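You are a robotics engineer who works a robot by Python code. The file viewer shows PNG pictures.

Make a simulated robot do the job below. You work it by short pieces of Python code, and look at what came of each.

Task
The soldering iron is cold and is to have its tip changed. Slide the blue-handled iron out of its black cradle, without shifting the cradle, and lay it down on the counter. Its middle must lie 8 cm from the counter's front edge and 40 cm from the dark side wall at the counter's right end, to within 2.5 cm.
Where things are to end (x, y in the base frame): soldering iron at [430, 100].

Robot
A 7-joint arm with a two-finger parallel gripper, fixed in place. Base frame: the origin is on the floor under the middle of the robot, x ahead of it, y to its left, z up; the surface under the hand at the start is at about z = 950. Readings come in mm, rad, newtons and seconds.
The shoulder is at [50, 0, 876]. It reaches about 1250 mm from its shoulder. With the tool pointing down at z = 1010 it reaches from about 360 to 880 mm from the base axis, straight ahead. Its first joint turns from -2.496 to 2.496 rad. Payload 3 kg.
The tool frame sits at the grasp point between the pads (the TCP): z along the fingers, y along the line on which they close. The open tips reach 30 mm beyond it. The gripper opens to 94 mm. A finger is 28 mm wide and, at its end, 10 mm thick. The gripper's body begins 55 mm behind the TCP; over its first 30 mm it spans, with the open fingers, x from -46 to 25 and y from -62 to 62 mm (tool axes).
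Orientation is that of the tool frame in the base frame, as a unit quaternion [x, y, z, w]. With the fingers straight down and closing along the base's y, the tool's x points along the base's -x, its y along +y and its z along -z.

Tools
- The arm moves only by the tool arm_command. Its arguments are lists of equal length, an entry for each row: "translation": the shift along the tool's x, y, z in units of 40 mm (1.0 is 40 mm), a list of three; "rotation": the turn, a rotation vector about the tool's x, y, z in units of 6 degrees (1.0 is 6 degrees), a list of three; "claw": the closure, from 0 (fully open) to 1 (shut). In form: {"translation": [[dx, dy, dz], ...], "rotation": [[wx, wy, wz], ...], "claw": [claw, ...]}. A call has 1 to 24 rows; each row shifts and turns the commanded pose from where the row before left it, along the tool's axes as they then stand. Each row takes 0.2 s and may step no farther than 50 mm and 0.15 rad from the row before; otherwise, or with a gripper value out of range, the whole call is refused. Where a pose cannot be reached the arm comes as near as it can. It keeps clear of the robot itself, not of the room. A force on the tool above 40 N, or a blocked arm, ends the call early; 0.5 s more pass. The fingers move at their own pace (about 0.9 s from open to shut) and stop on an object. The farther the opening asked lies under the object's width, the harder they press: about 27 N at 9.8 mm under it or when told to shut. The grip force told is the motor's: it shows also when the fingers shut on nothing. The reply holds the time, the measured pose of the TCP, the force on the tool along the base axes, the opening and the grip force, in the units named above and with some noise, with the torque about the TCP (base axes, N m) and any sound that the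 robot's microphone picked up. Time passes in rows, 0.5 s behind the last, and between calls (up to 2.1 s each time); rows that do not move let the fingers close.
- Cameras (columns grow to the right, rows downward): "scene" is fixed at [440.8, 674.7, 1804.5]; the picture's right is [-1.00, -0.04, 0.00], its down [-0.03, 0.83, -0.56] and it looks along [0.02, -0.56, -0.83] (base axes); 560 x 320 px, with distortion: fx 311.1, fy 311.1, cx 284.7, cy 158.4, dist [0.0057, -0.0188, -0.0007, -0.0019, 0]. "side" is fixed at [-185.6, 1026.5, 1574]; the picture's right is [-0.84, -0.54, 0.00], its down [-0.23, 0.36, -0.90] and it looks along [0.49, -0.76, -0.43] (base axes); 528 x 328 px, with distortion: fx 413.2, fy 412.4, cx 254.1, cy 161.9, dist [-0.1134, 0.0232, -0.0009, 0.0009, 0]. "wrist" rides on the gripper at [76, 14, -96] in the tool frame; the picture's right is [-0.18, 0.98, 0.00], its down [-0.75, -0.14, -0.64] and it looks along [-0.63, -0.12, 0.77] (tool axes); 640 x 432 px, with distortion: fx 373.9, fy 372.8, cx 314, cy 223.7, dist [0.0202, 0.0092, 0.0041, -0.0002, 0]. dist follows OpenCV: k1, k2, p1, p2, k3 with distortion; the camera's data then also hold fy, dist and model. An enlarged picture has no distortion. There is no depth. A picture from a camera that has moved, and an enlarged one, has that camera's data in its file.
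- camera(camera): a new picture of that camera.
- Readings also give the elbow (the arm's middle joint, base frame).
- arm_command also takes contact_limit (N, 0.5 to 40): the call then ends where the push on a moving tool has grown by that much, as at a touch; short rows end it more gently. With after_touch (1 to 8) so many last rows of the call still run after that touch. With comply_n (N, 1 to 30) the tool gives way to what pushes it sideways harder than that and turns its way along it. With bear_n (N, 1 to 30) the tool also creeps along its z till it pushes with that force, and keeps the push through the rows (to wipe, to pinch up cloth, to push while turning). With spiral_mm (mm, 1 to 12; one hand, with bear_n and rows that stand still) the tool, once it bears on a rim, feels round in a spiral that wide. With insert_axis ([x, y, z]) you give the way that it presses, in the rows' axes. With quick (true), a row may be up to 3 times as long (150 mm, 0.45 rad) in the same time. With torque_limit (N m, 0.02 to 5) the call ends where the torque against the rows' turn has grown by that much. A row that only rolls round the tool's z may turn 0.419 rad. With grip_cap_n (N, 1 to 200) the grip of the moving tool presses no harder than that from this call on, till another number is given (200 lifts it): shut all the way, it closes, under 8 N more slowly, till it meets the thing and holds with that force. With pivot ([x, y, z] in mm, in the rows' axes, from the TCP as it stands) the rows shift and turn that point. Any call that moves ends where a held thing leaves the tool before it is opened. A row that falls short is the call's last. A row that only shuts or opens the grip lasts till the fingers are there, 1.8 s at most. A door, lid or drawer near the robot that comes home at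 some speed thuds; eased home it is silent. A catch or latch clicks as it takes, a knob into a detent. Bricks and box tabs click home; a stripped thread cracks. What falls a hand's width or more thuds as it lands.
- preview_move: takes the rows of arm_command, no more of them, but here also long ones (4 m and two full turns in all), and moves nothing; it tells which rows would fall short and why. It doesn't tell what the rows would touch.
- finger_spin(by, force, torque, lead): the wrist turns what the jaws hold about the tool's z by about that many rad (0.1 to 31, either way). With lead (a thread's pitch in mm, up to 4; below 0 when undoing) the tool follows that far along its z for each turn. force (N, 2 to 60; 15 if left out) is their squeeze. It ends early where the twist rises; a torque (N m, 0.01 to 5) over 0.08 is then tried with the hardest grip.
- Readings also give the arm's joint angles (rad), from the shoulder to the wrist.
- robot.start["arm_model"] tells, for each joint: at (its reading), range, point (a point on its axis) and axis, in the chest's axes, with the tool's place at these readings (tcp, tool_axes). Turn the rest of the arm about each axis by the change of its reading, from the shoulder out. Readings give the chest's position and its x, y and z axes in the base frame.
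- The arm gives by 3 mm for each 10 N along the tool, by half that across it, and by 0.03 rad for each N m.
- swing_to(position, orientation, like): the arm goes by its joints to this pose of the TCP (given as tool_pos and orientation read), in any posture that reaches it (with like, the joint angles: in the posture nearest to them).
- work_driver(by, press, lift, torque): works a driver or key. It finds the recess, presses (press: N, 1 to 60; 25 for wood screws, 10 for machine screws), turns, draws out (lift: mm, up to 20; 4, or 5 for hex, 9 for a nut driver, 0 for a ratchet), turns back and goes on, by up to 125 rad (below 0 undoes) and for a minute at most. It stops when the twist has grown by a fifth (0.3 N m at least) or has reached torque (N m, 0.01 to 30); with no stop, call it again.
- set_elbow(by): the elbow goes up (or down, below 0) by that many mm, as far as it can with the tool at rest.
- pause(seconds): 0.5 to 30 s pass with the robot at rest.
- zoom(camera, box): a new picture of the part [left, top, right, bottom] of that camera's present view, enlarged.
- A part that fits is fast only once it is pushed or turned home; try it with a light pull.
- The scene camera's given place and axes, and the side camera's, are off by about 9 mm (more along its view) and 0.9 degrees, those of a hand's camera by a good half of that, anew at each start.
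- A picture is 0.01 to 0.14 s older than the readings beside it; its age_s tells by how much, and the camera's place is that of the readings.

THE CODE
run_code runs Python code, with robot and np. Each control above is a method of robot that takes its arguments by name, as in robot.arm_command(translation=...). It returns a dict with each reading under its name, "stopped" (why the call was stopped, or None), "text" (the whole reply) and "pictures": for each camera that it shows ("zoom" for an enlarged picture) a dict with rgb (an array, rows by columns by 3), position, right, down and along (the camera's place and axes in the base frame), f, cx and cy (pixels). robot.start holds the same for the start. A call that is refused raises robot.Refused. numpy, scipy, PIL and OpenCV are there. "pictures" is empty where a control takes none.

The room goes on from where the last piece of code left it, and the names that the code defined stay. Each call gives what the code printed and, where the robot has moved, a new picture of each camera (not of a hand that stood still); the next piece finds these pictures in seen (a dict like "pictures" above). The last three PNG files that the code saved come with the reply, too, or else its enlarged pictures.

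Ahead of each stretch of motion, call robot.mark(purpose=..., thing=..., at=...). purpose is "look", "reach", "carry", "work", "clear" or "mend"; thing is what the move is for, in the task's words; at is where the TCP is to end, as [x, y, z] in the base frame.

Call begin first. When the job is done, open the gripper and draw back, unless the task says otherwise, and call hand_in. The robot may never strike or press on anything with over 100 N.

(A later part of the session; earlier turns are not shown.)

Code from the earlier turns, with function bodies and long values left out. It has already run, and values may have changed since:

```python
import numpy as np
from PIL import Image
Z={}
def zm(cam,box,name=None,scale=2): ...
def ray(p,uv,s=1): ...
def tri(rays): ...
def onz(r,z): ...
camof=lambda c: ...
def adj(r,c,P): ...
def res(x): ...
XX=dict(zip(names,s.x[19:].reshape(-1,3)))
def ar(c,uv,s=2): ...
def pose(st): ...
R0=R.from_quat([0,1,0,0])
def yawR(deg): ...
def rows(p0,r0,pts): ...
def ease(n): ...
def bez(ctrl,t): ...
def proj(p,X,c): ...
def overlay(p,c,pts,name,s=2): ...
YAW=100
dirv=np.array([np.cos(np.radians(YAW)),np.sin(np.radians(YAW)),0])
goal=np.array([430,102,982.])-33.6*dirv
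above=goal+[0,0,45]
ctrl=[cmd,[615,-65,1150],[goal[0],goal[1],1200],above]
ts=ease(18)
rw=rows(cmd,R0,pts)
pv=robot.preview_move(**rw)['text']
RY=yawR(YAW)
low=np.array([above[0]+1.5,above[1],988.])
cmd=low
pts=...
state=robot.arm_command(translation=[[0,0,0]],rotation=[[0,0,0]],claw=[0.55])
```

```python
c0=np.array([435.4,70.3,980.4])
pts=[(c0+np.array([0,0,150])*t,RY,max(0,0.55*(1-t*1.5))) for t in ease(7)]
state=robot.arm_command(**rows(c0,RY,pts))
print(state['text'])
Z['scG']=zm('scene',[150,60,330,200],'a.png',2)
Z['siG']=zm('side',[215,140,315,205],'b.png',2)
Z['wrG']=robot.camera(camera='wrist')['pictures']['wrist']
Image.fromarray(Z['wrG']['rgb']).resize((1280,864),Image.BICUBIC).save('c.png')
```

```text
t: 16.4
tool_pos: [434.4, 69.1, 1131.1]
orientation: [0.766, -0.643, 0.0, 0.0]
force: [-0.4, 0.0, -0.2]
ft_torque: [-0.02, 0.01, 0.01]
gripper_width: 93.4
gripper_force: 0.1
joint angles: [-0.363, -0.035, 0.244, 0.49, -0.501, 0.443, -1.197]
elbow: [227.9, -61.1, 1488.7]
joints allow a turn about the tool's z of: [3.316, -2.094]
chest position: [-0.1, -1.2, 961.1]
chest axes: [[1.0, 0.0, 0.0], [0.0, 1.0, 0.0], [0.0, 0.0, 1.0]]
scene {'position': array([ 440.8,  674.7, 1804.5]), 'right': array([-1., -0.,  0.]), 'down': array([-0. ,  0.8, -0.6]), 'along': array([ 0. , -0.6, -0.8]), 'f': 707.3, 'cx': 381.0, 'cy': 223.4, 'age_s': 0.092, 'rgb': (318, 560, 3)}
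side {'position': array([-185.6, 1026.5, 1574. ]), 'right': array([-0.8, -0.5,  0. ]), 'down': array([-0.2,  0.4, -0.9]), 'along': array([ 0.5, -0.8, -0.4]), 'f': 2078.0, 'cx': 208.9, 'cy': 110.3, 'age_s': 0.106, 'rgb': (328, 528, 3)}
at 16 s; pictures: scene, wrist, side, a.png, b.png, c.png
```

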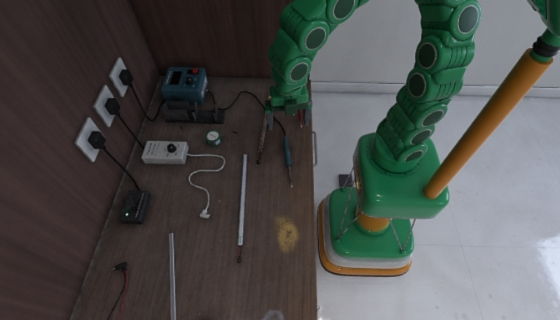

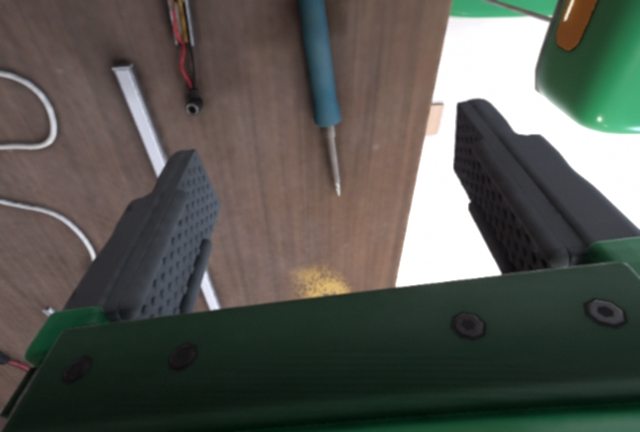

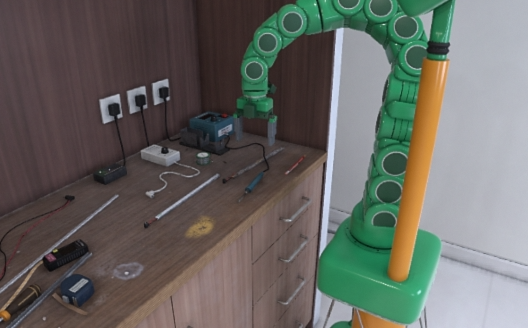

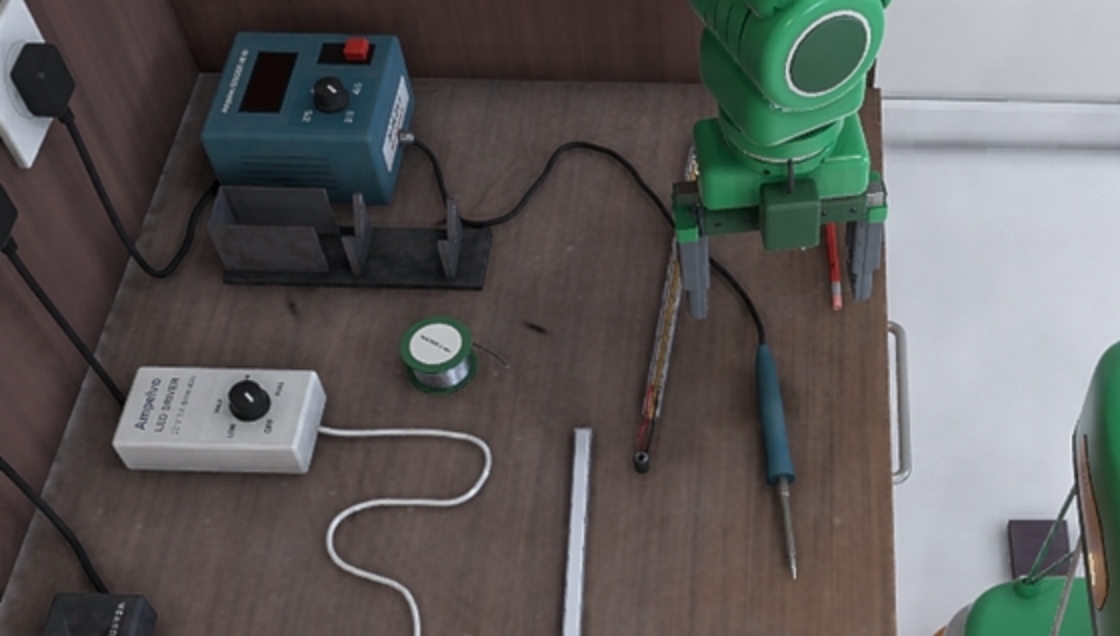

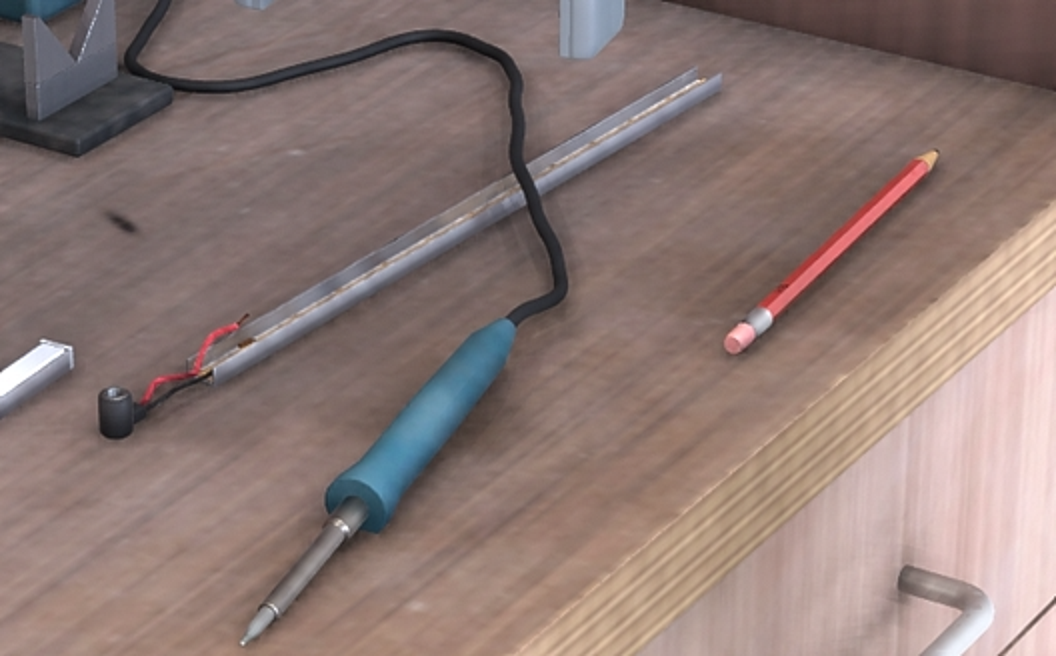

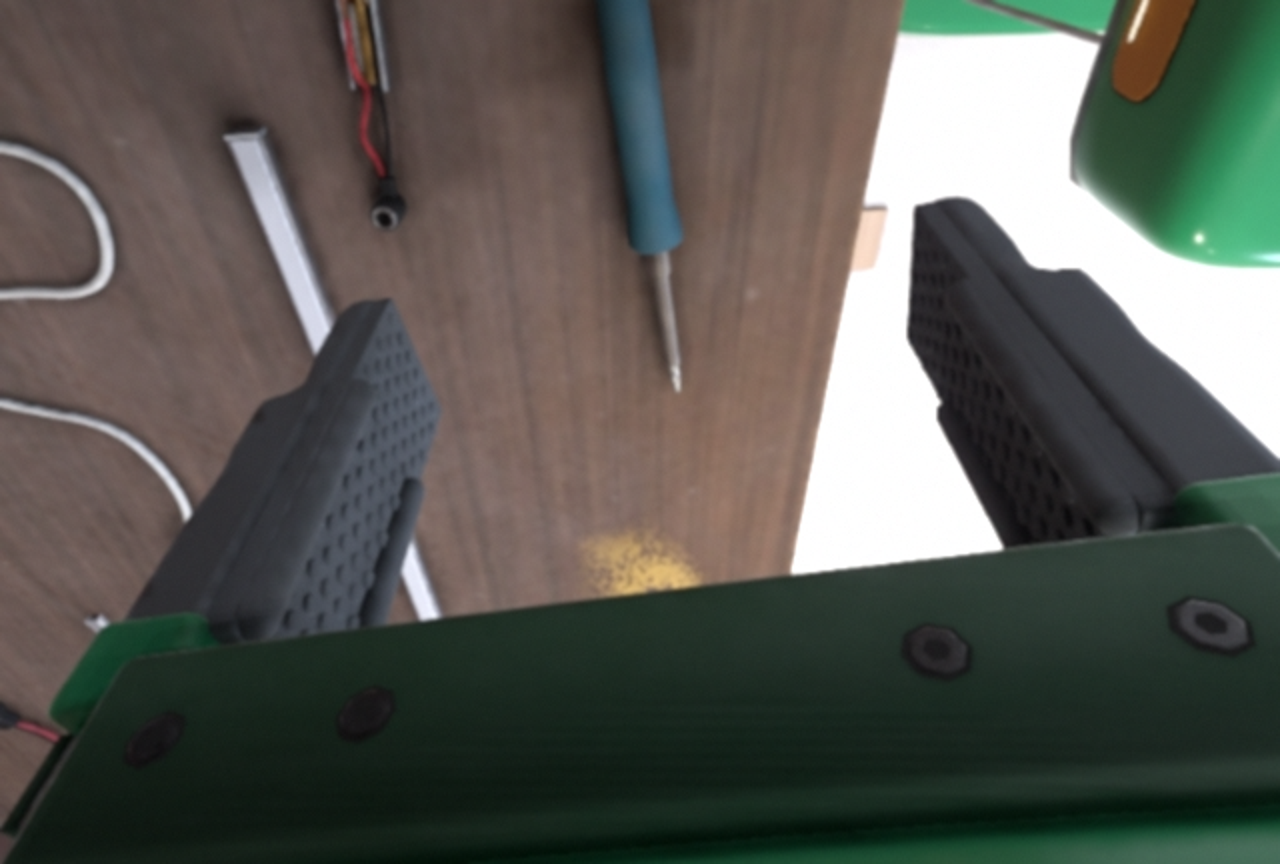

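```python
rear,e1=tri([ar('scG',(763,344)),ar('siG',(508,322))]);tip,e2=tri([ar('scG',(795,579)),ar('siG',(243,643))])
mid=(rear+tip)/2;print(rear,e1,tip,e2,mid,'edge',mid[0]-XX['corner'][0],'wall',mid[1]-XX['corner'][1])
for k,a,b in [('jack1',(641,458),(115,394)),('pencil_end',(838,304),(735,343)),('base_r+',(484,285),(78,143))]:
    print(k,XX[k],tri([ar('scG',a),ar('siG',b)])[0])
print('base_f+',XX['base_f+'],onz(ar('scG',(223,277)),954.4))
```

```text
[444.5   6.4 969.1] [0.1, 0.1] [417.1 195.7 953.5] [0.4, 0.4] [430.8 101.  961.3] edge 80.21534454922215 wall 398.48081650048266
jack1 [528.2 107.2 963.9] [527.8 107.8 964. ]
pencil_end [388.  -41.8 956.8] [388.3 -45.5 955. ]
base_r+ [664.  -53.9 956.1] [663.3 -53.1 957.3]
base_f+ [867.2 -55.2 954.4] [868.3 -57.8 954.4]
at 16 s; pictures: none, as the robot has not moved
```

Request:
hand_in()

```text
Handed in.
```

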